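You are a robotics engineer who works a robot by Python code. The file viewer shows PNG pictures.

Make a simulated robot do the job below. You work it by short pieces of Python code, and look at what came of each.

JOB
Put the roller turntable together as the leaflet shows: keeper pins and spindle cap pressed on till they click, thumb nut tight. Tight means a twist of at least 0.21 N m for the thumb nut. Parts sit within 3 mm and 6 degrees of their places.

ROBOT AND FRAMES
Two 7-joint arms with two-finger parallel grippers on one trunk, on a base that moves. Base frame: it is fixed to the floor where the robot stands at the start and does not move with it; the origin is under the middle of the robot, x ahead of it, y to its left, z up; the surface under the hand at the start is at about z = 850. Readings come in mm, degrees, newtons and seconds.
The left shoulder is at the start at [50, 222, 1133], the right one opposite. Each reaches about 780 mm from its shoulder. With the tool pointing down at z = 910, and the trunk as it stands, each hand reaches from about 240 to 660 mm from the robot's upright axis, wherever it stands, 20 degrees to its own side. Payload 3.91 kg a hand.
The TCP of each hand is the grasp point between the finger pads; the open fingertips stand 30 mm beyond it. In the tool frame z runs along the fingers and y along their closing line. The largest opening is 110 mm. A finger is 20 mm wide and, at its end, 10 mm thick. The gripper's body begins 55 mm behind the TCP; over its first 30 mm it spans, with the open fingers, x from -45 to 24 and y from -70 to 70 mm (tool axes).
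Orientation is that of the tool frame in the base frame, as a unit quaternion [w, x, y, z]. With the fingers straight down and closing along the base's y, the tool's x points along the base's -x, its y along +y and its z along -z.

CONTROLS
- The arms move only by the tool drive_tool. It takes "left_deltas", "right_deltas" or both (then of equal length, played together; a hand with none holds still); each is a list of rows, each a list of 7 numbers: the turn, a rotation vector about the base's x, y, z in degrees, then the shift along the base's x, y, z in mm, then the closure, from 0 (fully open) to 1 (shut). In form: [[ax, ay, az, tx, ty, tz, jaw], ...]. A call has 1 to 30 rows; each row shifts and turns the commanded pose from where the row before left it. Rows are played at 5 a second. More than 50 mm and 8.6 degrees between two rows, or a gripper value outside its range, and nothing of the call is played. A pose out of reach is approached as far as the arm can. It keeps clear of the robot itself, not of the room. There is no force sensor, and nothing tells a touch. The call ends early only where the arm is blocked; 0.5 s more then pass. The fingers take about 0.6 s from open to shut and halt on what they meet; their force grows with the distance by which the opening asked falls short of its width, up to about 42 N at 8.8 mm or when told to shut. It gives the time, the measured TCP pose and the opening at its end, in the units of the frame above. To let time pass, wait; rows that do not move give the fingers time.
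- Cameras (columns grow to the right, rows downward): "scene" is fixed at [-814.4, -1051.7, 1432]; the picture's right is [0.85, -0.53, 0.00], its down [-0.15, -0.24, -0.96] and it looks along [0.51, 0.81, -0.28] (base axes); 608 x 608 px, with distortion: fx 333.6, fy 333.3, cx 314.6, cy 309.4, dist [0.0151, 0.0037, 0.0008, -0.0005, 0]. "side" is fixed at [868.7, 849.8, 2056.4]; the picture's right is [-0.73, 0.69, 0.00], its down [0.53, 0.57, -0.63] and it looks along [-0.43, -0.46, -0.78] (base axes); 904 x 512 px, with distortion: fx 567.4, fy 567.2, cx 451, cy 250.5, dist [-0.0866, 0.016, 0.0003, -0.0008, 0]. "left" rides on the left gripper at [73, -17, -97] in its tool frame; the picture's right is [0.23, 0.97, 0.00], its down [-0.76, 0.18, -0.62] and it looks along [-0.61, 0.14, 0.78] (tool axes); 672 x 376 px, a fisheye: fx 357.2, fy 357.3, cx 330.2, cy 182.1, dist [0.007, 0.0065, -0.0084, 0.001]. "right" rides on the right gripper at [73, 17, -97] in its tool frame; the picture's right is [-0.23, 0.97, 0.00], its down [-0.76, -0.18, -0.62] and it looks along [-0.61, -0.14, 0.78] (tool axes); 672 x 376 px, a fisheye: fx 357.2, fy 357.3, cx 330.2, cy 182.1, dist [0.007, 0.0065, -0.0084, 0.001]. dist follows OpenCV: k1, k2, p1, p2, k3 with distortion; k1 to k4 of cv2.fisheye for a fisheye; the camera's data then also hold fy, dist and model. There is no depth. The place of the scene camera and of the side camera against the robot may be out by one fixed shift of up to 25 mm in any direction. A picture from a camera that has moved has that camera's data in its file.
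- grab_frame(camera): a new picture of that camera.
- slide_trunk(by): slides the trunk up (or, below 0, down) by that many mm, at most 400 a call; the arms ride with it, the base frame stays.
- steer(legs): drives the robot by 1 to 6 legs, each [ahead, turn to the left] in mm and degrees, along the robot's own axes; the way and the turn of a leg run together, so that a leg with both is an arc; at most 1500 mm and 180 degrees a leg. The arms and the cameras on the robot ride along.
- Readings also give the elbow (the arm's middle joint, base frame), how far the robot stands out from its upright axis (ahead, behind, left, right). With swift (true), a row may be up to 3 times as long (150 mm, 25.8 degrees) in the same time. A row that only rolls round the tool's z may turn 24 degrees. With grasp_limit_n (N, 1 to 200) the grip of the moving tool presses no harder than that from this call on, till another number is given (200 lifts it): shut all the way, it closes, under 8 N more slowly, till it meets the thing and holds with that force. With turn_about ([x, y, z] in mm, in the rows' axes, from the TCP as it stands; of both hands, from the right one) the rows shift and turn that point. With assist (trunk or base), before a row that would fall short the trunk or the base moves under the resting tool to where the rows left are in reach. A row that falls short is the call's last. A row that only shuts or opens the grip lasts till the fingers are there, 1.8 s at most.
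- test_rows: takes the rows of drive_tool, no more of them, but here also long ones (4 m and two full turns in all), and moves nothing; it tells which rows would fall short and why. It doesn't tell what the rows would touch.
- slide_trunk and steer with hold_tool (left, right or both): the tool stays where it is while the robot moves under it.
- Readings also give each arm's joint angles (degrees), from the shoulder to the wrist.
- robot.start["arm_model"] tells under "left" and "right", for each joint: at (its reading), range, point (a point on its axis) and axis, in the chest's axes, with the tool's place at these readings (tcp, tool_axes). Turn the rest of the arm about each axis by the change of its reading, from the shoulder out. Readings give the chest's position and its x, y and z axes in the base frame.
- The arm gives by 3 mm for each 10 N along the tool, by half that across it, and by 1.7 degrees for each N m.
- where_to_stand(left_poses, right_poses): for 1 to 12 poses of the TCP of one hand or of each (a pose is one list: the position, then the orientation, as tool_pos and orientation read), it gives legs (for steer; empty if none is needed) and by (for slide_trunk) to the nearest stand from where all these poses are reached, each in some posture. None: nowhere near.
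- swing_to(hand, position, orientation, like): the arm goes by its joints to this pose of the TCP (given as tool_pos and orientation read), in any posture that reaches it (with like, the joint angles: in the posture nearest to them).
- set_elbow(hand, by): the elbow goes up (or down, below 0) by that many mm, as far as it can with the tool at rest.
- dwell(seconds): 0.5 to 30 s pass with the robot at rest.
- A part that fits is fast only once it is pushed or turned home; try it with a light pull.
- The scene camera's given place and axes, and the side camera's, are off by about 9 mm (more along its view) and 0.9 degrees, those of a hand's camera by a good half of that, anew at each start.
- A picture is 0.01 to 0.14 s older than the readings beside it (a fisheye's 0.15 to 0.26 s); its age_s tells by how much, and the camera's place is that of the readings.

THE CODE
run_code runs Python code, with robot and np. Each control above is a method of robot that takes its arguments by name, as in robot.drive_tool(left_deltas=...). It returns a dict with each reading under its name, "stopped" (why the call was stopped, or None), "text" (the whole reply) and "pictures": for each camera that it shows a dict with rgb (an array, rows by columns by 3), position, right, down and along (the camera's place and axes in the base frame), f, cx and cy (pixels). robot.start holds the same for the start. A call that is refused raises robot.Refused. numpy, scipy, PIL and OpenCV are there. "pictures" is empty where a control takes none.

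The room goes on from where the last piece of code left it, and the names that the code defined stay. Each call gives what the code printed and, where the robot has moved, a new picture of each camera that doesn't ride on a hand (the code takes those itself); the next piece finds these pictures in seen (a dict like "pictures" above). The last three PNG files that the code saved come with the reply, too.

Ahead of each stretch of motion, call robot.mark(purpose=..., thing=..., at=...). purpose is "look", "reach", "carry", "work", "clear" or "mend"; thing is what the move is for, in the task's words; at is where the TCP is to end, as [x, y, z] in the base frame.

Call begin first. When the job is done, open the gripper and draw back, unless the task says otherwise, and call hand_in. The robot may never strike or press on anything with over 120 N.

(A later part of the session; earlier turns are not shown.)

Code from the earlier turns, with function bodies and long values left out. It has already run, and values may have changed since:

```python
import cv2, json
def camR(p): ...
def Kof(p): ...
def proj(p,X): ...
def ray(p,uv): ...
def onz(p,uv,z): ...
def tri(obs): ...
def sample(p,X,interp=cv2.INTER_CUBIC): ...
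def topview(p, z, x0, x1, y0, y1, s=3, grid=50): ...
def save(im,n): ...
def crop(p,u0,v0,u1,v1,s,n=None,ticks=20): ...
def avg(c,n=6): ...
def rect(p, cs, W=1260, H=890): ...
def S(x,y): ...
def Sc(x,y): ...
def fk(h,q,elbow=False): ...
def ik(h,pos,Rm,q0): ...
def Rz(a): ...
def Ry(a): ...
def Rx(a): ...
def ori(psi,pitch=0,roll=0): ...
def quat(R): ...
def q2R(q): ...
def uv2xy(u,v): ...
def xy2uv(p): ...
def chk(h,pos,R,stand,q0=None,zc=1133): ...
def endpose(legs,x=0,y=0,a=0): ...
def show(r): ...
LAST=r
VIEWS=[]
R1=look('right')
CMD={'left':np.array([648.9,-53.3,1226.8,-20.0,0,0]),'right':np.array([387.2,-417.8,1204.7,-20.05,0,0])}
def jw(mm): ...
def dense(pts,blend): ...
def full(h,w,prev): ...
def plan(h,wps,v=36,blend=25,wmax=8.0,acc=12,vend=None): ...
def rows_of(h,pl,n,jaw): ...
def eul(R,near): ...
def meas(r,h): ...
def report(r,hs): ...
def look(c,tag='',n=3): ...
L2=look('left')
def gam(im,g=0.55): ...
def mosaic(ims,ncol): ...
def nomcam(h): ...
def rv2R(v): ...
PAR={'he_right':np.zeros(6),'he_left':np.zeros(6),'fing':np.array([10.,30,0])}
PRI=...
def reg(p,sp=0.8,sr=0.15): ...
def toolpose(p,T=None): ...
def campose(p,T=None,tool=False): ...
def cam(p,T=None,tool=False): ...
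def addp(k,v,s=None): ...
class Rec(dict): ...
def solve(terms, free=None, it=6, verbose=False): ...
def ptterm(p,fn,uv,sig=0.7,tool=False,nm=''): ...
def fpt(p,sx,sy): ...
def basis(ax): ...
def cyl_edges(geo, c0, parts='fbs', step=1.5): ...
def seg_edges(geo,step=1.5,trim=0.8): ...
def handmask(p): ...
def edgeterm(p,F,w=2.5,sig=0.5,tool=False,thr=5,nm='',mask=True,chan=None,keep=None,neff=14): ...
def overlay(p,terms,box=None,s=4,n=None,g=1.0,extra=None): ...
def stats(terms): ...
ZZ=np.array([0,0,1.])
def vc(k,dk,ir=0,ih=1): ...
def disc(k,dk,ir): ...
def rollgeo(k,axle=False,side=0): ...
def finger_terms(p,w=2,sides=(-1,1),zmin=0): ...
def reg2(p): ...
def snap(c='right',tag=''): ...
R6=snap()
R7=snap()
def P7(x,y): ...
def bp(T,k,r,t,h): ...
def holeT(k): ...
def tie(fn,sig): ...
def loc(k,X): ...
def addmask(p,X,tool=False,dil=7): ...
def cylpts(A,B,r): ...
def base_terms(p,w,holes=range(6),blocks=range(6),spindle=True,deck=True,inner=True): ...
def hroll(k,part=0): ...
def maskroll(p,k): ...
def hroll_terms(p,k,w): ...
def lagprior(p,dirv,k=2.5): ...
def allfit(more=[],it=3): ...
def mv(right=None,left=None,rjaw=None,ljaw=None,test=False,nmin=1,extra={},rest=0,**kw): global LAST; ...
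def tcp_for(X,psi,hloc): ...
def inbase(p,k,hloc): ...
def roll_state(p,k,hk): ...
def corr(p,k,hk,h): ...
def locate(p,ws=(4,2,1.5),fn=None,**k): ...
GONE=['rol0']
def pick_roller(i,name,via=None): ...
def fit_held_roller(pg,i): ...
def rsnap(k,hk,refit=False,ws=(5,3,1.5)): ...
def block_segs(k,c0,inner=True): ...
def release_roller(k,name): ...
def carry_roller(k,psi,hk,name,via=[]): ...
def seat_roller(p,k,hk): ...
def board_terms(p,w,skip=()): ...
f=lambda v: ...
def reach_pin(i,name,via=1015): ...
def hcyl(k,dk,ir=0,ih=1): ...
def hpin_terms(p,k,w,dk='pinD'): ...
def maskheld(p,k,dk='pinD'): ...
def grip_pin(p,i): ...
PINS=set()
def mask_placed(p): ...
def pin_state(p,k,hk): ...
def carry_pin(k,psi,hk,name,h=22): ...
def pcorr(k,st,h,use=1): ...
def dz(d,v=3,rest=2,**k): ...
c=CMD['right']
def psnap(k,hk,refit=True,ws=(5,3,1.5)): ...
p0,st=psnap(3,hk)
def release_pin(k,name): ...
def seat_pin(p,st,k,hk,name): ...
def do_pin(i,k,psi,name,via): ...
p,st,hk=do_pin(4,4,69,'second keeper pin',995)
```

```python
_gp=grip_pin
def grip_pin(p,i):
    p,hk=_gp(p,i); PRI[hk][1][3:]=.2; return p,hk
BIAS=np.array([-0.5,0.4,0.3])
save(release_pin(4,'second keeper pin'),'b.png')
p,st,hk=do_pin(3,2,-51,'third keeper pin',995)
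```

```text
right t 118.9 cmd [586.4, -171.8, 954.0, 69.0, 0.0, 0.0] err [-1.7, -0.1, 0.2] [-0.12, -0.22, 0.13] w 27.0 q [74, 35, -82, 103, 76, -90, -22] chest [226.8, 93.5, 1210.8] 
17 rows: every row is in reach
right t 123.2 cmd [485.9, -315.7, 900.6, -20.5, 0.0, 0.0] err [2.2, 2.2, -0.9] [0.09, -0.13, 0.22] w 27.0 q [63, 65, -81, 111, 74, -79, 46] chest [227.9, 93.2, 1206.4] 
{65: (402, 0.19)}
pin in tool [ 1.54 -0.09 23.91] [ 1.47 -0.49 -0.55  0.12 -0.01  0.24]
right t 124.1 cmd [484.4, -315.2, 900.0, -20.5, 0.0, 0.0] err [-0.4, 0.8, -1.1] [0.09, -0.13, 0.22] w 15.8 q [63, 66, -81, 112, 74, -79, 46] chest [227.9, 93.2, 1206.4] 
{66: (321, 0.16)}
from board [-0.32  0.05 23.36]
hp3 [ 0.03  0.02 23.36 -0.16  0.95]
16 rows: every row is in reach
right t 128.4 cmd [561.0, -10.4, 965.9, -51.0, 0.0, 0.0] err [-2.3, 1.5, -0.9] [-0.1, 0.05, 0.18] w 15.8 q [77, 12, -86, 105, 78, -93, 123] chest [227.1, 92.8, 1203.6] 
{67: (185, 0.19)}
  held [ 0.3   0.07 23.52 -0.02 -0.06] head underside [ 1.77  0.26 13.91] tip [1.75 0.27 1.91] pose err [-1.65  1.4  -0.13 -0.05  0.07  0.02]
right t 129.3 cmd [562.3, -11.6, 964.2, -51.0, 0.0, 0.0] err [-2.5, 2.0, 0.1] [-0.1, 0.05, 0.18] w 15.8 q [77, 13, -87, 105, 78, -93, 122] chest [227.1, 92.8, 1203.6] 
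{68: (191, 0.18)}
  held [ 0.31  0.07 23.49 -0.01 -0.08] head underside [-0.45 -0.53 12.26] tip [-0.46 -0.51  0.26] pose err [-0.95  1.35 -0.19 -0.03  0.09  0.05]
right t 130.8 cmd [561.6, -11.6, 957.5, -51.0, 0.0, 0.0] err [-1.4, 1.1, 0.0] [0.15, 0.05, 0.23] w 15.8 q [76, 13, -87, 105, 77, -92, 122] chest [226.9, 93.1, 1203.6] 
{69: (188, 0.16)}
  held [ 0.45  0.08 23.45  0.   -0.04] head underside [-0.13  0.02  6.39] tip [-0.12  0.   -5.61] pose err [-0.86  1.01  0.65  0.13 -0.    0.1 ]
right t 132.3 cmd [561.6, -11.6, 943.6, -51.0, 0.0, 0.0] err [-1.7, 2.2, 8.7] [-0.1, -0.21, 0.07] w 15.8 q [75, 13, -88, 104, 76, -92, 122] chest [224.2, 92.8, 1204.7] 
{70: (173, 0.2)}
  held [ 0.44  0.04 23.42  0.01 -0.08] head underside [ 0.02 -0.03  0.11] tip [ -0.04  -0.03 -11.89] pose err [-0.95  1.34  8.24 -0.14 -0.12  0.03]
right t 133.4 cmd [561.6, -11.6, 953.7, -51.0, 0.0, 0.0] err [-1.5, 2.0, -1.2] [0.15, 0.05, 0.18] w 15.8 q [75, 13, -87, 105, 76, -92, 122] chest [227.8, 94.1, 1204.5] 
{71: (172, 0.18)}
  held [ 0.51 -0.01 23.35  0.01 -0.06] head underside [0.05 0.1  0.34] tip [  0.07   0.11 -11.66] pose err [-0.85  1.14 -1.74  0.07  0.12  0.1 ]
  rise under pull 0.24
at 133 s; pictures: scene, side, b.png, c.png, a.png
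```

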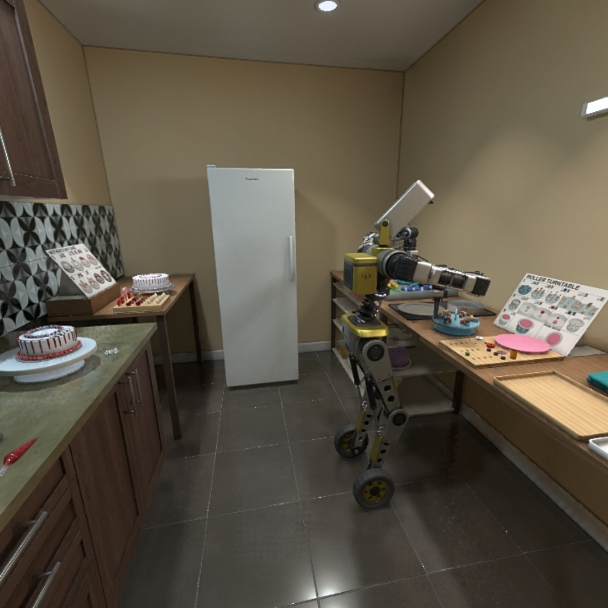

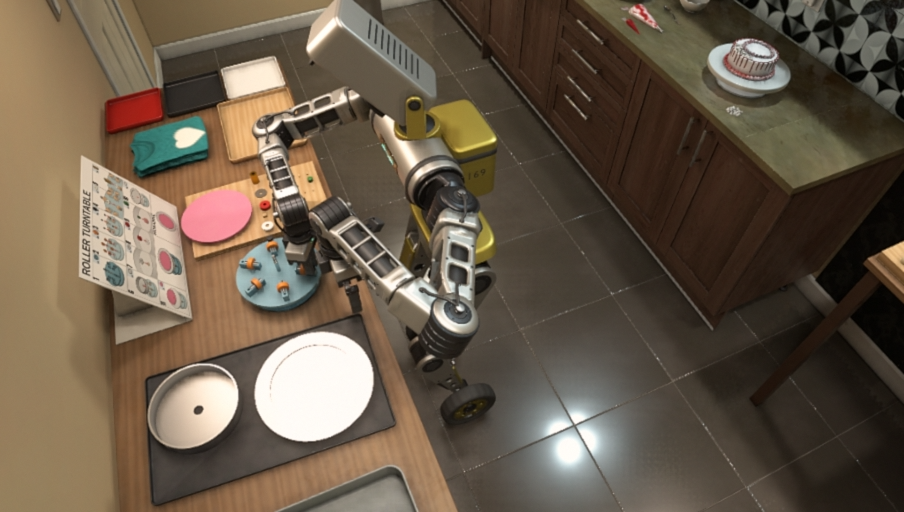

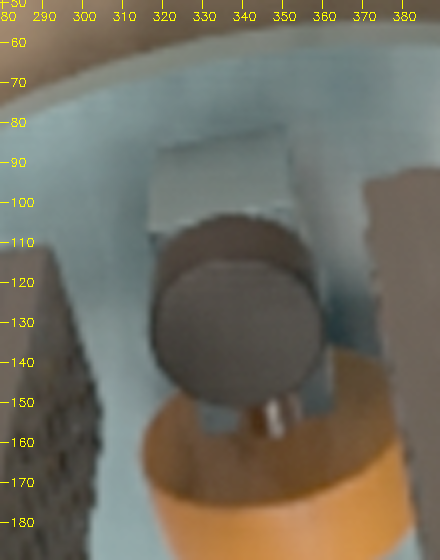

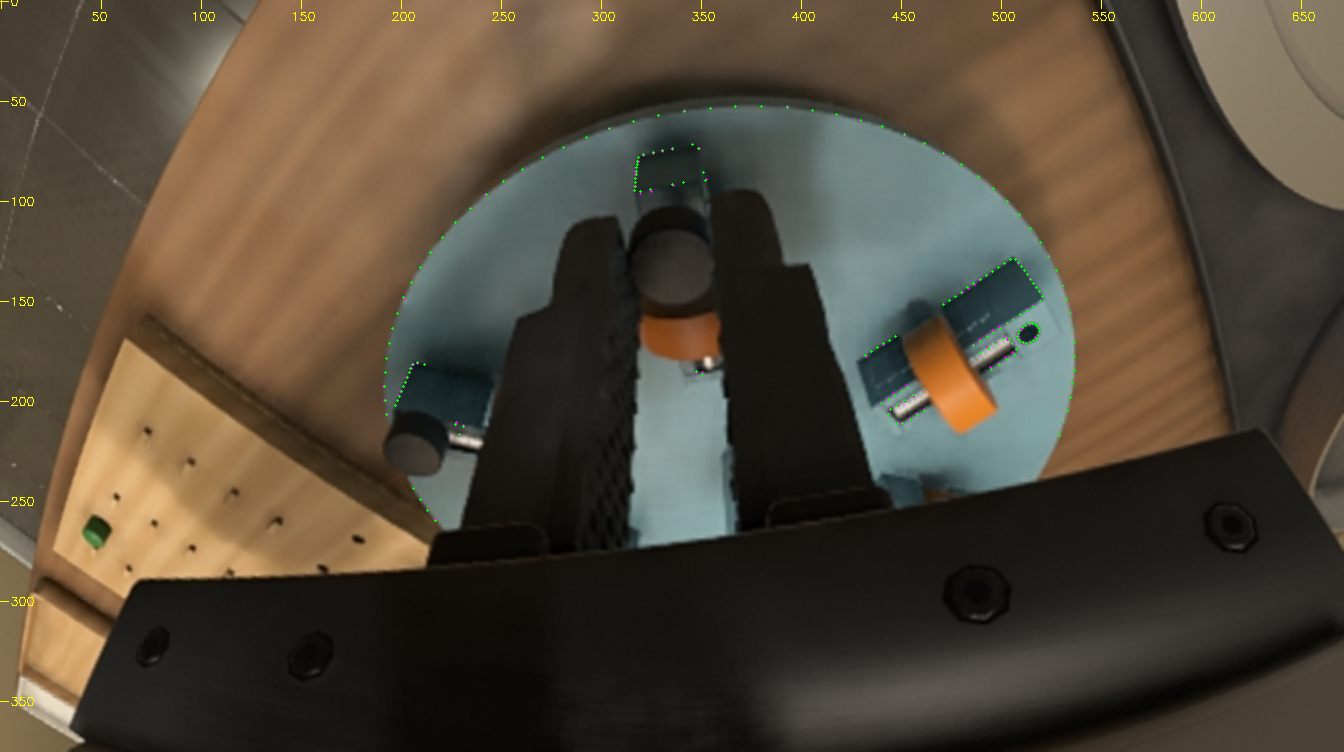

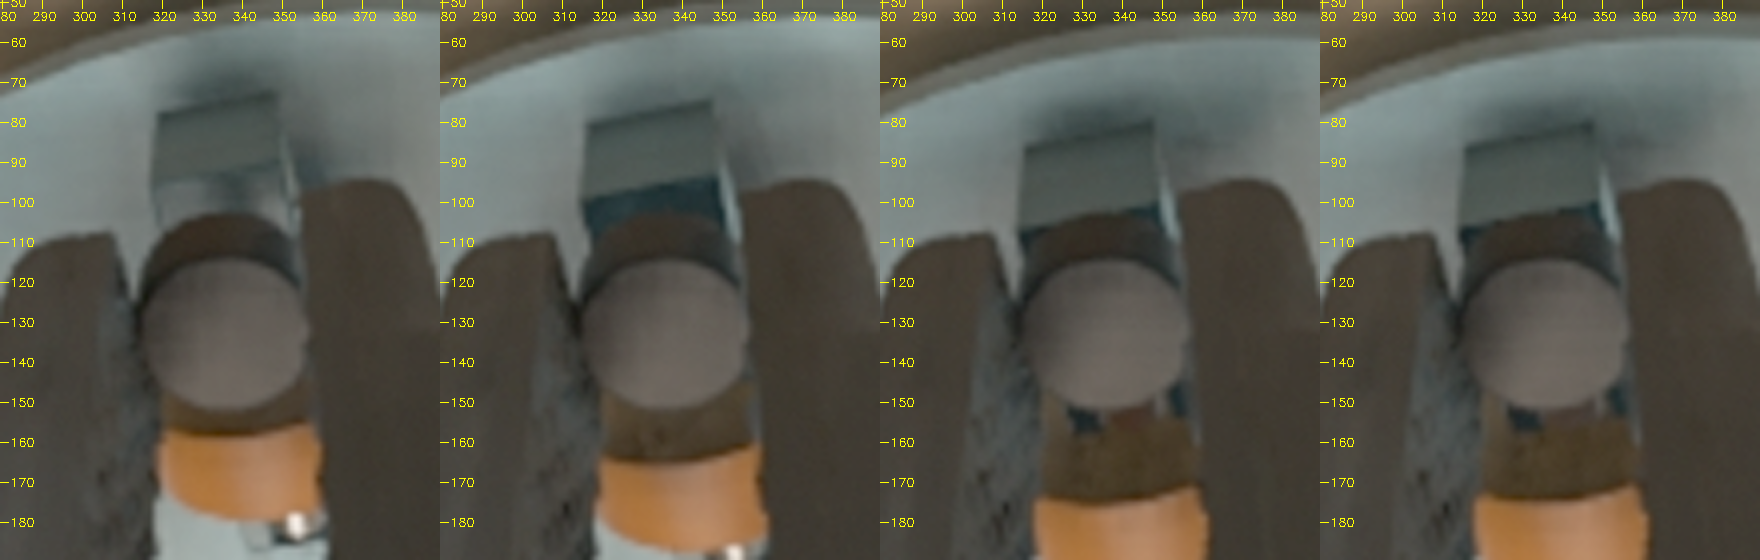

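```python
_bt=base_terms
def base_terms(p,w,**kw):
    out=_bt(p,w,**kw); c0=campose(p)[0]
    if 'mask0' not in p: p['mask0']=handmask(p)
    m=p.get('mask'); p['mask']=p['mask0']
    for k in PINS:
        f=edgeterm(p,cyl_edges(lambda T,k=k:(holeT(k)(T)+ZZ*.15,holeT(k)(T)+ZZ*8.35,T['pinD'][0]),c0,'obs',1.2),w,nm='P%d'%k)
        if f: out.append(f)
    p['mask']=m
    if m is None: del p['mask']
    return out
BIAS=np.array([-0.7,0.6,0.2])
save(release_pin(2,'third keeper pin'),'b.png')
p,st,hk=do_pin(2,1,69,'fourth keeper pin',1012)
```

```text
right t 134.1 cmd [561.6, -11.6, 953.7, -51.0, 0.0, 0.0] err [-1.9, -0.2, -0.2] [0.15, 0.05, 0.18] w 27.6 q [76, 13, -87, 105, 76, -92, 121] chest [227.6, 93.9, 1204.7] 
16 rows: every row is in reach
right t 138.1 cmd [471.8, -353.2, 900.6, -20.5, 0.0, 0.0] err [0.2, 1.5, -1.1] [0.11, -0.02, 0.22] w 27.6 q [69, 71, -88, 109, 77, -75, 40] chest [227.0, 93.0, 1206.5] 
{73: (268, 0.14)}
pin in tool [-0.02 -0.64 23.27] [ 0.22  0.58 -1.16  0.08  0.06  0.16]
right t 139.0 cmd [471.6, -353.8, 900.6, -20.5, 0.0, 0.0] err [0.5, 0.7, -1.4] [0.11, -0.02, 0.11] w 15.4 q [69, 71, -88, 109, 77, -75, 40] chest [227.0, 93.0, 1206.5] 
{74: (276, 0.16)}
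from board [-0.3   0.26 23.42]
hp2 [-0.35 -0.02 23.34 -0.21  0.73]
18 rows: every row is in reach
right t 143.7 cmd [653.6, 3.6, 965.9, 69.0, 0.0, 0.0] err [-2.6, -0.8, -1.5] [-0.19, -0.13, -0.03] w 15.4 q [80, 2, -88, 79, 80, -89, -12] chest [227.5, 93.3, 1210.2] 
{75: (120, 0.11)}
  held [-0.4   0.06 23.45  0.    0.1 ] head underside [-1.66  1.65 12.68] tip [-1.71  1.61  0.68] pose err [-2.85 -0.32 -1.51 -0.18 -0.13 -0.1 ]
right t 144.6 cmd [655.7, 4.7, 965.6, 69.0, 0.0, 0.0] err [-2.5, 0.3, -0.4] [-0.19, -0.13, -0.03] w 15.4 q [80, 1, -88, 78, 80, -89, -12] chest [227.5, 93.3, 1210.2] 
{76: (105, 0.12)}
  held [-0.33  0.09 23.4   0.01  0.08] head underside [ 1.29 -1.02 12.77] tip [ 1.24 -1.05  0.77] pose err [-1.34  0.52 -1.09 -0.2  -0.09 -0.08]
right t 146.3 cmd [654.3, 3.9, 958.3, 69.0, 0.0, 0.0] err [-2.4, 1.7, 1.9] [-0.19, -0.13, -0.03] w 15.4 q [79, 1, -88, 78, 79, -89, -12] chest [227.2, 93.4, 1210.2] 
{77: (110, 0.12)}
  held [-0.38  0.04 23.44 -0.01  0.1 ] head underside [-0.02  0.04  7.95] tip [-0.07 -0.01 -4.05] pose err [-1.47  0.43  1.39 -0.21 -0.17 -0.07]
right t 148.0 cmd [654.3, 3.9, 943.6, 69.0, 0.0, 0.0] err [-2.3, 0.2, 7.8] [-0.09, -0.06, 0.06] w 15.4 q [79, 1, -89, 77, 79, -88, -13] chest [225.7, 92.1, 1210.3] 
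{78: (108, 0.14)}
  held [-0.44  0.05 23.48 -0.01  0.1 ] head underside [-0.01 -0.02  0.34] tip [ -0.04  -0.08 -11.66] pose err [-1.48  0.32  8.53 -0.14 -0.27  0.02]
right t 149.3 cmd [654.3, 3.9, 954.0, 69.0, 0.0, 0.0] err [-2.1, 0.2, -2.5] [-0.19, 0.28, 0.06] w 15.4 q [79, 1, -88, 77, 79, -88, -12] chest [227.1, 93.5, 1209.8] 
{79: (110, 0.13)}
  held [-0.44  0.03 23.47 -0.01  0.11] head underside [ 0.12 -0.13  0.19] tip [  0.05  -0.09 -11.81] pose err [-1.08  0.43 -2.05 -0.16  0.23 -0.1 ]
  rise under pull -0.14
at 149 s; pictures: scene, side, b.png, c.png, a.png
```

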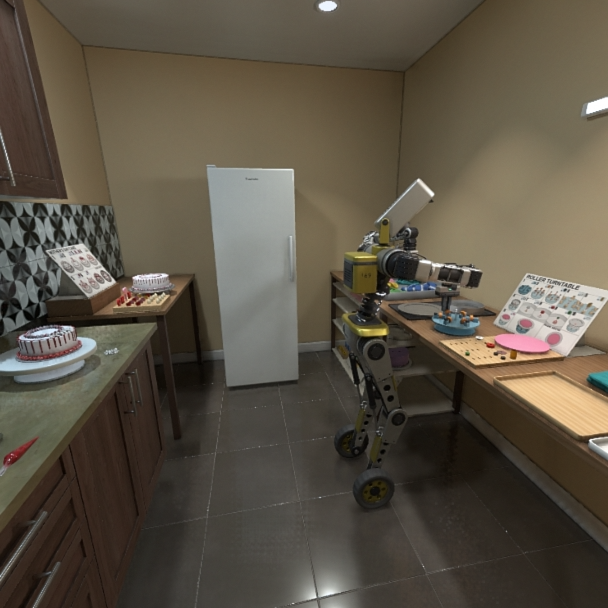

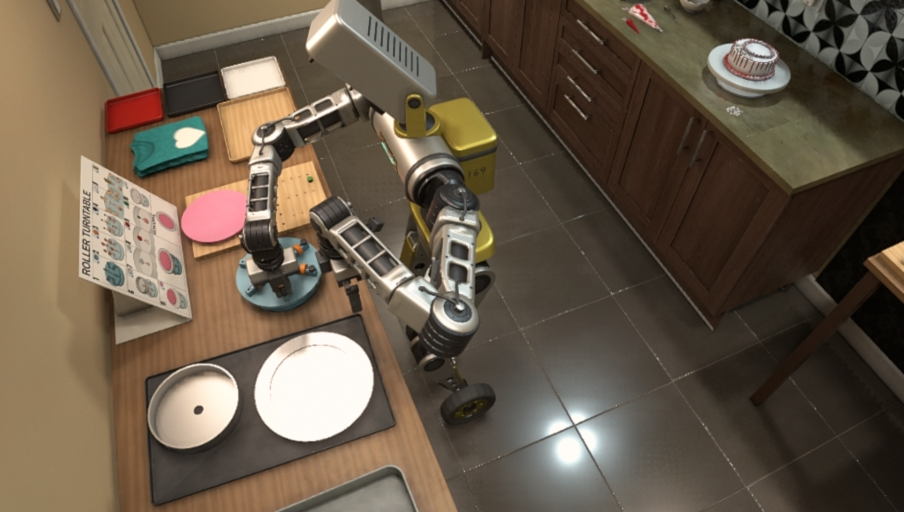

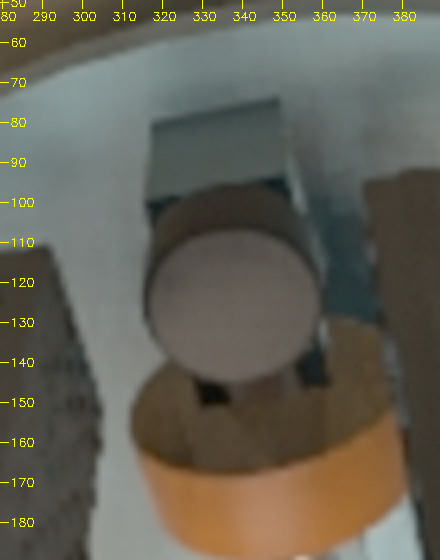

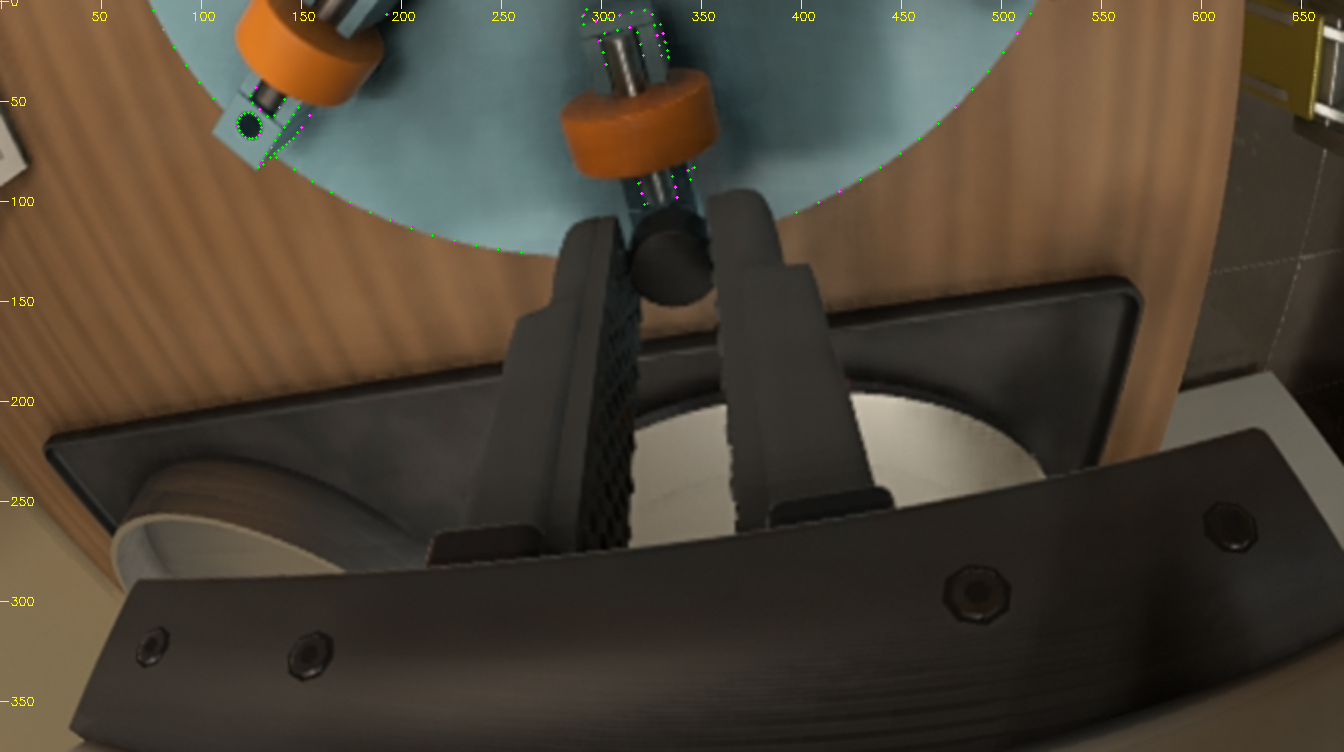

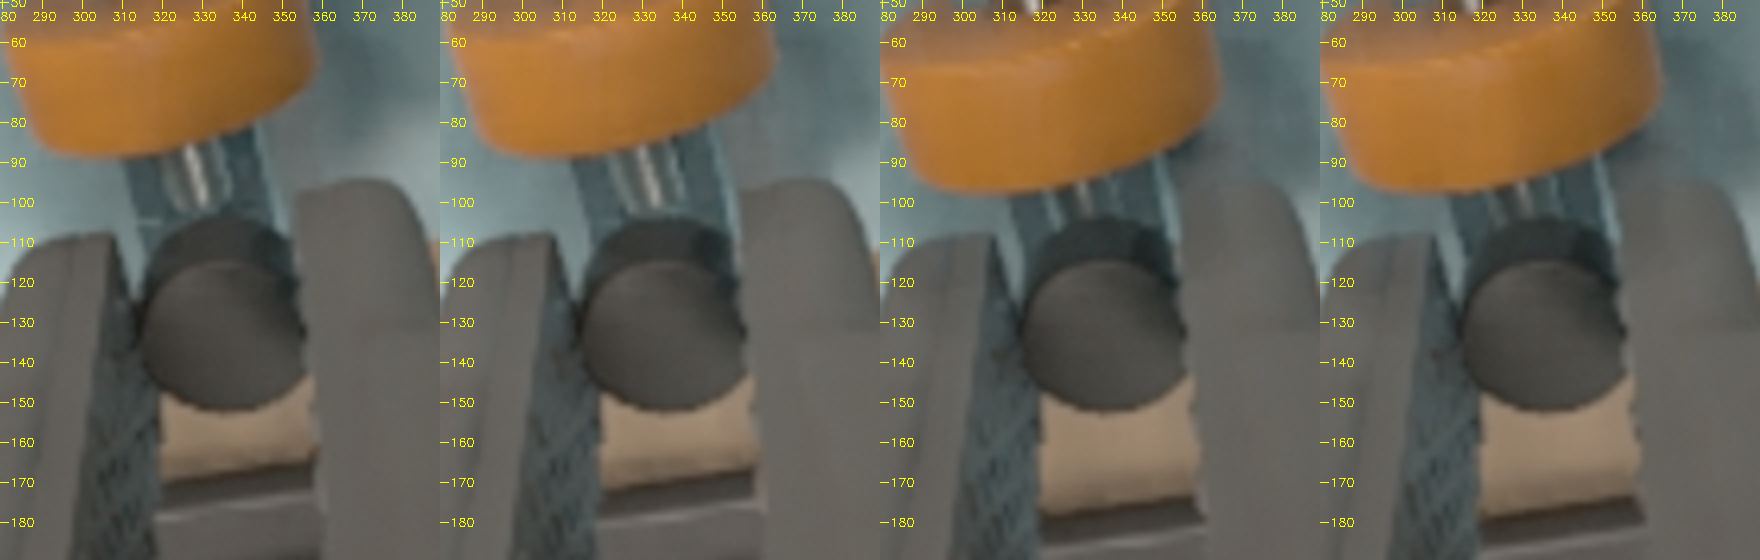

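```python
BIAS=np.array([-1.0,0.5,0.0])
def seat_pin(p,st,k,hk,name):
    ims=[overlay(p,[],(280,50,390,190),4,g=.6)]
    if np.hypot(*st[1][:2])>0.9:
        g=pcorr(k,st,11.8); g+=.45*(PAR['v%d'%p['id']][:3]-BIAS)
        mv(right=[list(g)],v=3,acc=3,rest=2); p,st=psnap(k,hk)
    g=pcorr(k,st,5.5); c=CMD['right']
    mv(right=[[g[0],g[1],c[2]-max(st[0][2]-12.0,.3)],list(g)],v=2,acc=2,blend=.2,rest=2)
    p,st=psnap(k,hk); ims.append(overlay(p,[],(280,50,390,190),4,g=.6))
    if st[0][2]>9.2 or np.hypot(*st[1][:2])>.8:
        save(mosaic(ims,3),'a.png'); raise RuntimeError('not entered')
    c=CMD['right']; zs=c[2]+PAR['v%d'%p['id']][2]-st[0][2]+.35
    robot.mark(purpose='work',thing=name,at=[c[0],c[1],zs])
    dz(zs-8.5-c[2],v=3.5); p,st=psnap(k,hk); ims.append(overlay(p,[],(280,50,390,190),4,g=.6))
    if st[0][2]>1.2:
        save(mosaic(ims,3),'a.png'); raise RuntimeError('not home')
    h0=st[0][2]
    dz(PAR['v%d'%p['id']][2]+1.9,v=5); p,st=psnap(k,hk); ims.append(overlay(p,[],(280,50,390,190),4,g=.6))
    print('  rise under pull %.2f'%(st[0][2]-h0)); save(mosaic(ims,4),'a.png'); return p,st
save(release_pin(1,'fourth keeper pin'),'b.png')
p,st,hk=do_pin(1,0,9,'fifth keeper pin',1018)
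```

```text
right t 150.4 cmd [654.3, 3.9, 954.0, 69.0, 0.0, 0.0] err [-1.5, 1.6, -1.8] [-0.19, 0.28, 0.06] w 27.6 q [79, 1, -88, 77, 79, -88, -13] chest [227.3, 93.6, 1209.9] 
19 rows: every row is in reach
right t 155.1 cmd [457.8, -390.7, 900.6, -20.5, 0.0, 0.0] err [-2.3, 0.8, 0.8] [0.09, -0.13, 0.22] w 27.6 q [64, 75, -82, 106, 78, -74, 32] chest [227.3, 93.6, 1209.7] 
{81: (273, 0.2)}
pin in tool [-1.17  0.64 25.97] [-1.34 -0.22  1.5   0.06 -0.06  0.15]
right t 155.9 cmd [459.1, -390.5, 897.9, -20.5, 0.0, 0.0] err [-2.0, 0.3, 3.6] [-0.04, -0.23, 0.11] w 14.8 q [68, 75, -87, 106, 79, -73, 32] chest [227.3, 93.8, 1206.9] 
{82: (222, 0.18)}
from board [-0.03  0.15 25.54]
hp1 [-0.33  0.04 25.32 -0.01 -0.62]
18 rows: every row is in reach
right t 160.7 cmd [712.6, -68.9, 968.1, 9.0, 0.0, 0.0] err [-3.2, 1.4, -3.0] [0.11, 0.12, -0.05] w 14.7 q [80, 3, -84, 62, 79, -89, 29] chest [227.3, 93.0, 1210.7] 
{83: (108, 0.17)}
  held [-0.54 -0.09 25.55 -0.01  0.07] head underside [ 0.55 -0.22 12.71] tip [ 0.52 -0.23  0.71] pose err [-0.59  0.48 -1.56 -0.04  0.08 -0.09]
right t 162.2 cmd [712.0, -68.8, 960.9, 9.0, 0.0, 0.0] err [-1.6, -0.1, 1.0] [0.11, 0.12, -0.05] w 14.7 q [79, 3, -85, 62, 79, -89, 29] chest [227.0, 93.1, 1210.8] 
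{84: (112, 0.16)}
  held [-0.67  0.28 25.68 -0.01  0.06] head underside [ 0.09 -0.15  7.95] tip [ 0.06 -0.14 -4.05] pose err [-0.59 -0.06  1.02 -0.01  0.07 -0.13]
right t 163.9 cmd [712.0, -68.8, 945.8, 9.0, 0.0, 0.0] err [-2.9, 0.6, 8.2] [0.25, -0.21, -0.05] w 14.7 q [78, 3, -85, 62, 78, -88, 29] chest [227.0, 92.4, 1211.4] 
{85: (111, 0.14)}
  held [-0.5   0.28 25.55 -0.01  0.04] head underside [-0.13 -0.15  0.46] tip [ -0.1   -0.15 -11.54] pose err [-0.81 -0.12  8.48  0.05 -0.2  -0.15]
right t 165.2 cmd [712.0, -68.8, 956.2, 9.0, 0.0, 0.0] err [-2.6, 0.7, -2.1] [-0.02, 0.23, -0.05] w 14.7 q [80, 3, -86, 62, 80, -87, 29] chest [228.2, 93.9, 1207.2] 
{86: (110, 0.15)}
  held [-0.48  0.25 25.53 -0.01  0.02] head underside [-0.19 -0.13  0.6 ] tip [ -0.22  -0.12 -11.4 ] pose err [-0.64 -0.03 -1.77 -0.    0.14 -0.13]
  rise under pull 0.14
at 165 s; pictures: scene, side, b.png, c.png, a.png
```

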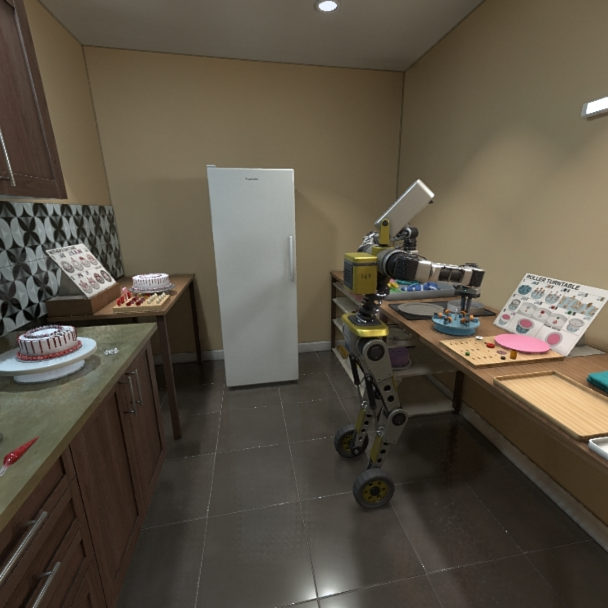

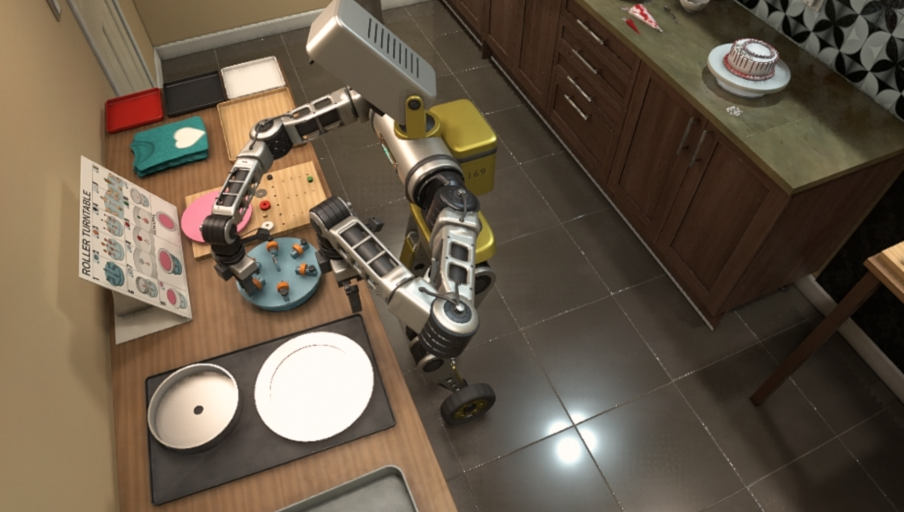

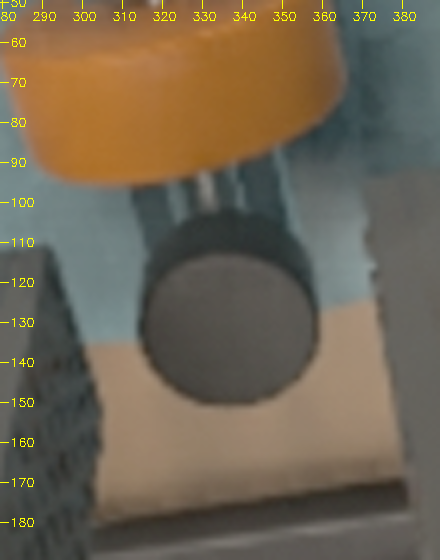

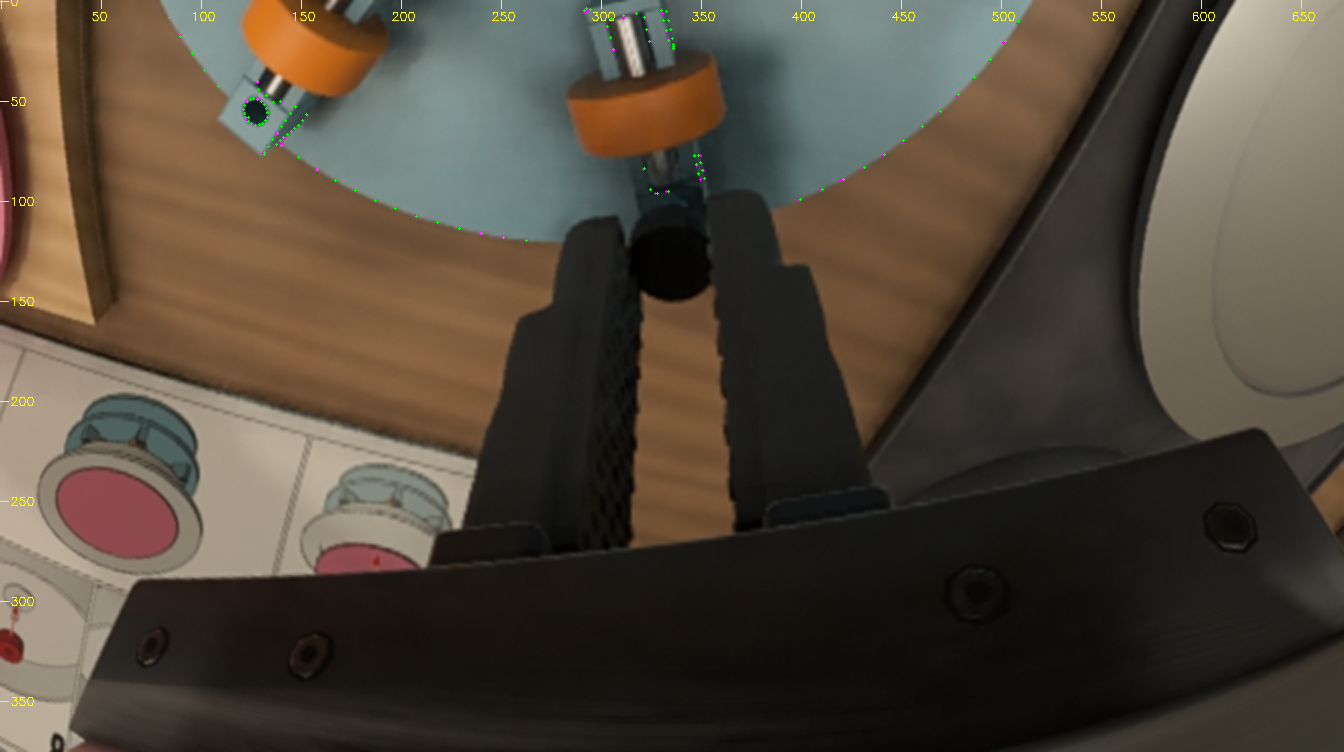

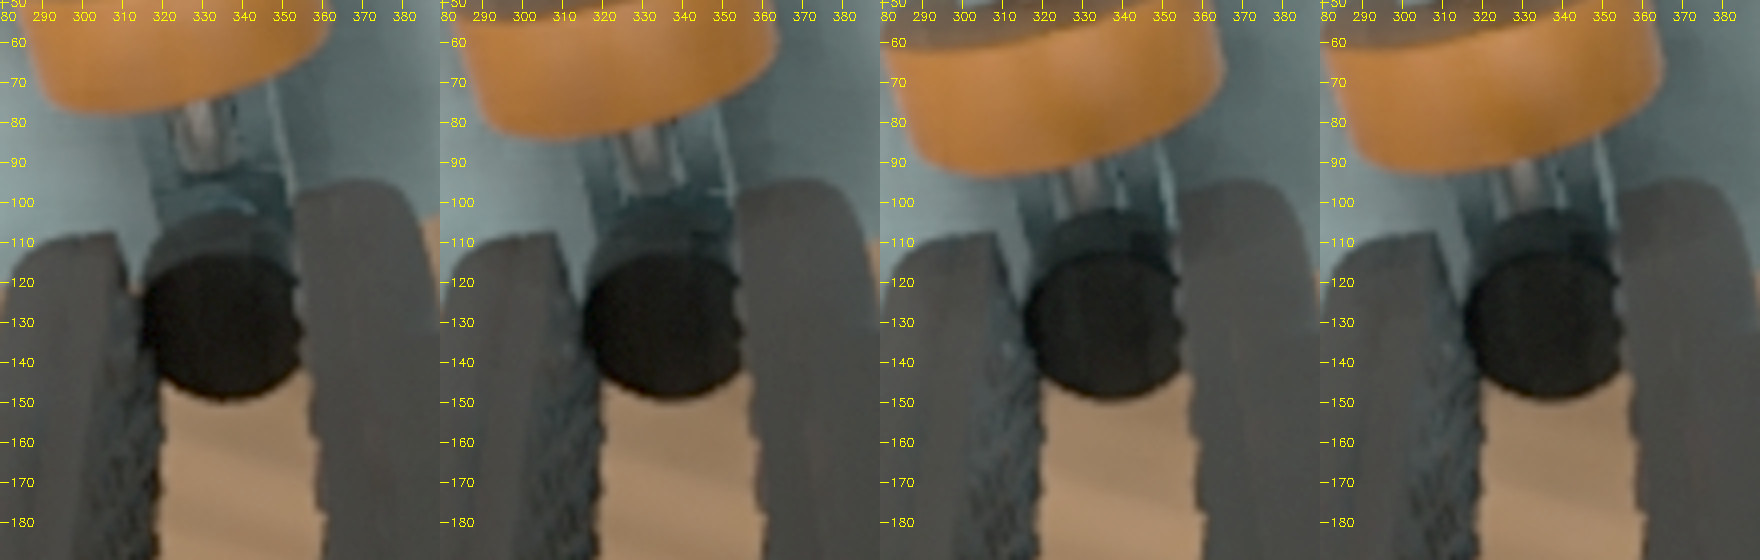

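```python
def grip_pin(p,i):
    c=PAR['pin%d'%i]; t,R=toolpose(p); h=R.T@(c-t); d=R@(h-[0,0,23.3])
    mv(right=[list(CMD['right'][:3]+d)],rest=1)
    mv(rjaw=1.0,extra=dict(grasp_limit_n=200))
    assert 12<LAST['right_grip_width']<17.5
    GONE.append('pin%d'%i); p=snap(); hk='hp%d'%i; PRI['v%d'%p['id']][1][:3]=1.5
    locate(p,(4,2,1.5),board_terms); t,R=toolpose(p); h=R.T@(c-t); print('from board',h)
    addp(hk,[h[0],0,h[2],0,0],[.7,.25,.3,.2,.2])
    for w in (2.5,1.5): solve(hpin_terms(p,hk,w),free=[hk],it=3)
    print(hk,PAR[hk]); return p,hk
save(release_pin(0,'fifth keeper pin'),'b.png')
p,st,hk=do_pin(0,5,-51,'sixth keeper pin',1018)
```

```text
right t 165.8 cmd [712.0, -68.8, 956.2, 9.0, 0.0, 0.0] err [-0.0, 2.3, 0.2] [-0.02, 0.23, -0.05] w 26.9 q [80, 3, -86, 62, 80, -88, 29] chest [228.0, 93.9, 1207.3] 
19 rows: every row is in reach
right t 170.5 cmd [443.7, -428.1, 900.6, -20.5, 0.0, 0.0] err [-2.2, 2.8, -0.3] [0.09, -0.13, -0.01] w 26.9 q [63, 78, -82, 102, 80, -72, 25] chest [227.7, 92.5, 1209.6] 
{88: (295, 0.2)}
pin in tool [-1.47 -0.59 24.63] [-1.2   1.07  0.19  0.01 -0.07 -0.02]
right t 171.1 cmd [444.9, -429.2, 899.3, -20.5, 0.0, 0.0] err [-2.1, 3.2, 0.2] [-0.02, -0.11, -0.12] w 26.9 q [63, 78, -82, 101, 80, -72, 24] chest [227.7, 92.5, 1209.6] 
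right t 171.6 cmd [444.9, -429.2, 899.3, -20.5, 0.0, 0.0] err [-2.1, 3.1, 0.1] [-0.02, -0.11, -0.12] w 15.6 q [63, 78, -82, 101, 80, -72, 24] chest [227.7, 92.5, 1209.6] 
{89: (247, 0.19)}
from board [ 0.01 -0.01 23.16]
hp0 [-0.09  0.12 23.03 -0.01 -0.01]
16 rows: every row is in reach
right t 176.1 cmd [679.0, -156.2, 965.8, -51.0, 0.0, 0.0] err [0.2, 0.1, 0.2] [0.26, 0.0, 0.07] w 15.6 q [79, 20, -82, 76, 79, -90, 86] chest [226.7, 92.2, 1207.9] 
{90: (113, 0.17)}
  held [-0.19  0.06 23.12 -0.02  0.09] head underside [ 1.38  0.94 14.96] tip [1.33 0.97 2.96] pose err [ 0.59  0.03  0.55  0.18 -0.    0.05]
right t 177.0 cmd [678.2, -156.0, 962.9, -51.0, 0.0, 0.0] err [-0.7, 0.6, -0.3] [0.26, 0.0, 0.07] w 15.6 q [78, 20, -83, 76, 79, -90, 86] chest [226.7, 92.2, 1207.9] 
{91: (113, 0.2)}
  held [-0.25  0.03 23.16 -0.02  0.1 ] head underside [ 0.59 -0.29 12.13] tip [ 0.54 -0.25  0.13] pose err [-0.03 -0.29  0.68  0.2  -0.05  0.09]
right t 178.5 cmd [678.0, -155.5, 956.3, -51.0, 0.0, 0.0] err [-0.0, 0.6, 1.6] [0.11, -0.56, 0.07] w 15.6 q [78, 20, -83, 77, 78, -89, 87] chest [226.8, 92.1, 1207.9] 
{92: (118, 0.19)}
  held [-0.27  0.01 23.15 -0.02  0.11] head underside [-0.17 -0.2   7.49] tip [-0.13 -0.12 -4.51] pose err [-0.53 -0.1   2.66  0.01 -0.49  0.03]
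right t 180.0 cmd [678.0, -155.5, 943.3, -51.0, 0.0, 0.0] err [-0.9, 0.1, 7.9] [0.11, -0.56, 0.07] w 15.6 q [78, 20, -84, 76, 78, -88, 86] chest [226.3, 93.3, 1209.9] 
{93: (121, 0.22)}
  held [-0.27 -0.   23.14 -0.02  0.11] head underside [-0.03 -0.14  0.31] tip [ -0.    -0.06 -11.69] pose err [-0.33 -0.18  8.45  0.04 -0.4   0.03]
right t 181.3 cmd [678.0, -155.5, 953.7, -51.0, 0.0, 0.0] err [-0.7, 0.1, -2.4] [-0.05, -0.1, 0.07] w 15.6 q [78, 20, -84, 76, 78, -88, 87] chest [227.1, 91.7, 1211.0] 
{94: (116, 0.2)}
  held [-0.28  0.01 23.15 -0.02  0.11] head underside [-0.03 -0.12  0.4 ] tip [ -0.05  -0.11 -11.6 ] pose err [-0.14 -0.14 -1.79 -0.01 -0.05  0.03]
  rise under pull 0.09
at 181 s; pictures: scene, side, b.png, c.png, a.png
```

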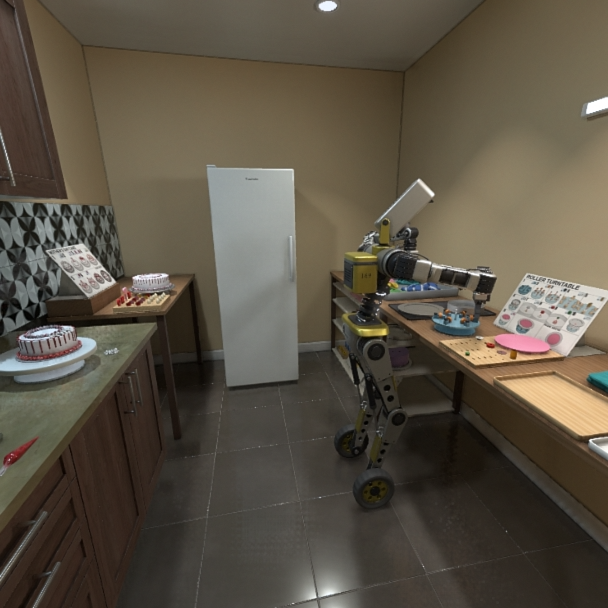

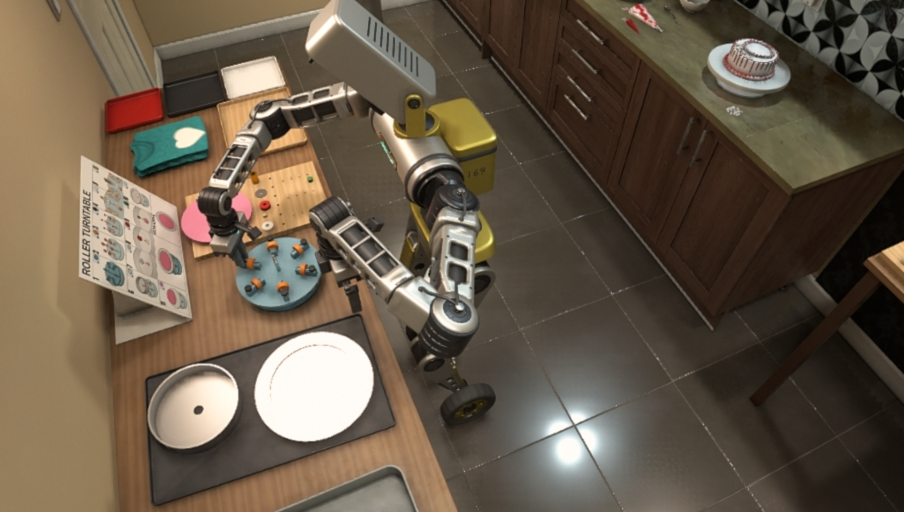

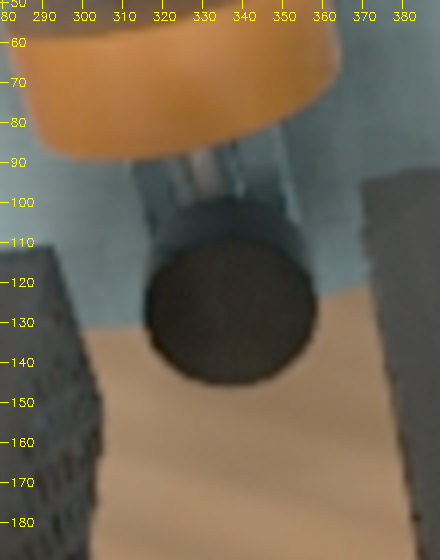

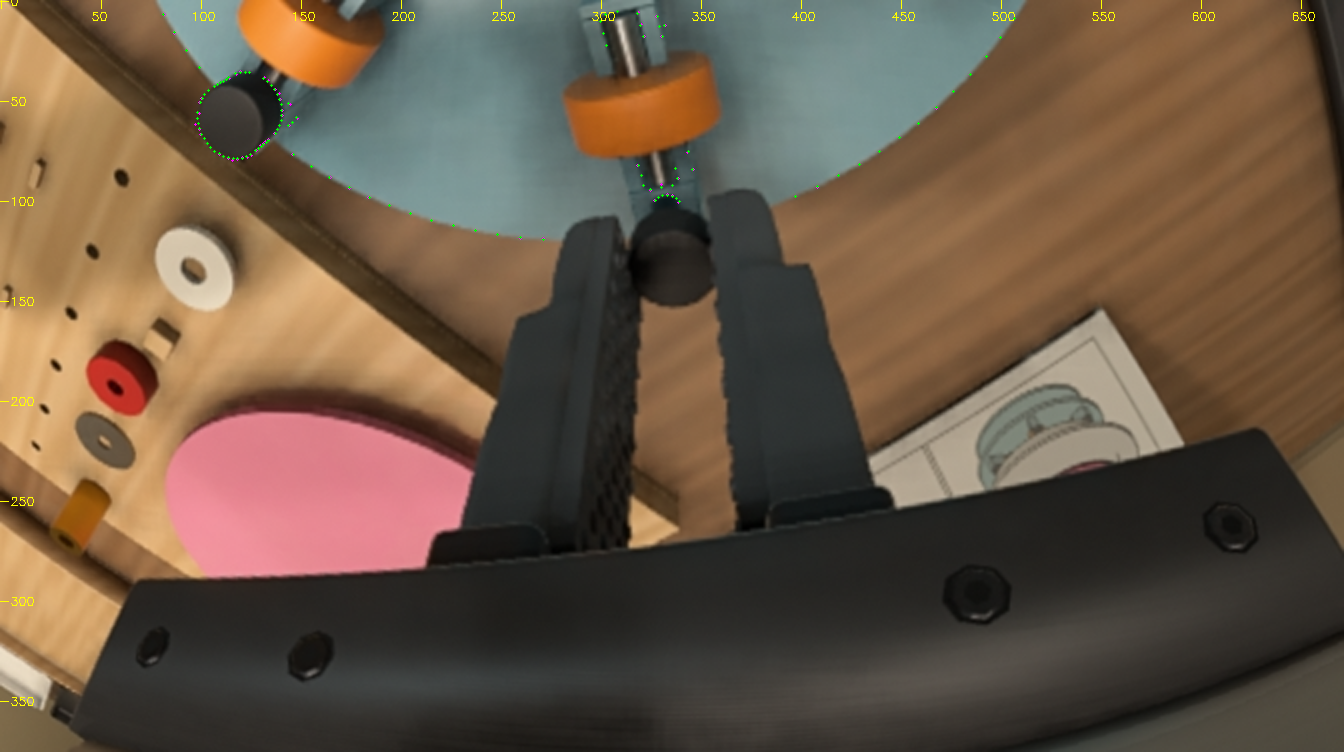

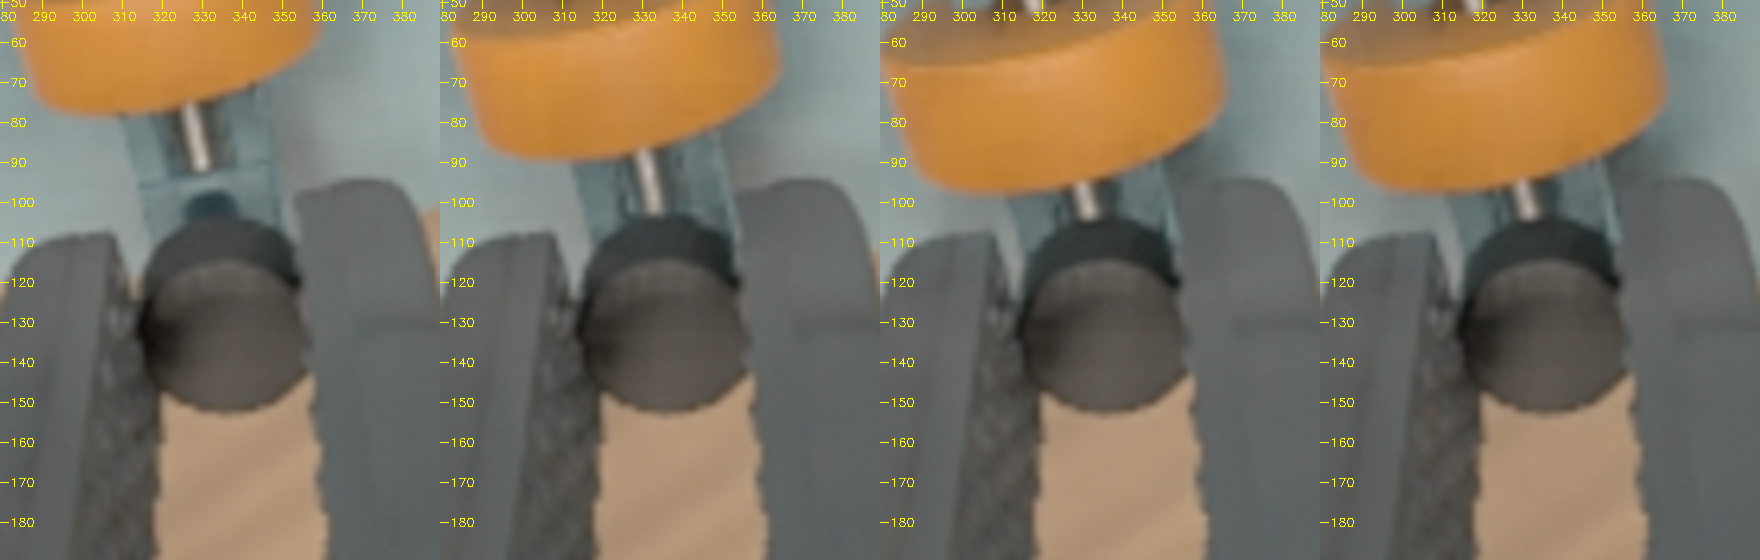

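```python
save(release_pin(5,'sixth keeper pin'),'b.png')
PAR['wwD'][2]=5.4; PAR['swD'][2]=4.6
EW=[]
for w in (2.5,1.5):
    EW=[]
    for i in (41,46,47,48,90,5):
        q=VIEWS[i]; c0=campose(q)[0]
        EW+=[edgeterm(q,cyl_edges(disc('wwT','wwD',2),c0,'f',.7),w,nm='h'),edgeterm(q,cyl_edges(disc('wwT','wwD',0),c0,'f',1),w,nm='o')]
    for i in (18,73,81,88,6,9):
        q=VIEWS[i]; c0=campose(q)[0]
        EW+=[edgeterm(q,cyl_edges(disc('swT','swD',2),c0,'f',.7),w,nm='h'),edgeterm(q,cyl_edges(disc('swT','swD',0),c0,'f',1),w,nm='o')]
    EW=[e for e in EW if e]; print(solve(EW,free=['wwT','wwD','swT','swD']))
for k in ('wwT','wwD','swT','swD'): print(k,PAR[k])
def ring(c,r,n=60):
    a=np.linspace(0,2*np.pi,n,endpoint=False); return np.c_[c[0]+r*np.cos(a),c[1]+r*np.sin(a),a*0+c[2]]
def vslice(q,c,half=20,h0=0,h1=70,s=10):
    d=campose(q)[0]-c; e=np.array([-d[1],d[0],0]); e/=np.linalg.norm(e)
    U,Hh=np.meshgrid(np.arange(-half,half,1/s),np.arange(h1,h0,-1/s)); im=sample(cam(q),c+U[...,None]*e+Hh[...,None]*ZZ).copy()
    for h in range(int(np.ceil(h0/5)*5),h1,5): r=int((h1-h)*s); cv2.line(im,(0,r),(10,r),(255,255,0),1); cv2.putText(im,str(h),(12,r+4),0,.4,(255,255,0),1)
    for u in range(-half//5*5,half,5): cv2.line(im,(int((u+half)*s),0),(int((u+half)*s),10),(255,255,0),1)
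    return im
save(mosaic([vslice(q,PAR['base'][:3],15,-10,75) for q in (R7,R6,L2,R1)],4),'a.png')
save(mosaic([overlay(VIEWS[46],EW,(300,170,400,260),7),overlay(VIEWS[81],EW,(260,160,360,250),7)],2),'c.png')
```

```text
right t 182.0 cmd [678.0, -155.5, 953.7, -51.0, 0.0, 0.0] err [-1.3, 1.2, 0.2] [-0.05, -0.1, 0.07] w 27.3 q [78, 20, -84, 76, 78, -89, 87] chest [226.6, 92.0, 1211.1] 
{'swD': array([0.04, 3.  , 0.04]), 'swT': array([0.09, 0.04, 0.1 ]), 'wwD': array([0.04, 3.  , 0.04]), 'wwT': array([0.06, 0.05, 0.06])}
{'swD': array([0.04, 3.  , 0.04]), 'swT': array([0.09, 0.04, 0.1 ]), 'wwD': array([0.04, 3.  , 0.04]), 'wwT': array([0.06, 0.05, 0.06])}
wwT [ 553.52 -257.2   878.86]
wwD [16.03  3.    5.16]
swT [ 497.82 -390.78  870.23]
swD [17.96  1.5   4.42]
at 182 s; pictures: scene, side, b.png, a.png, c.png
```

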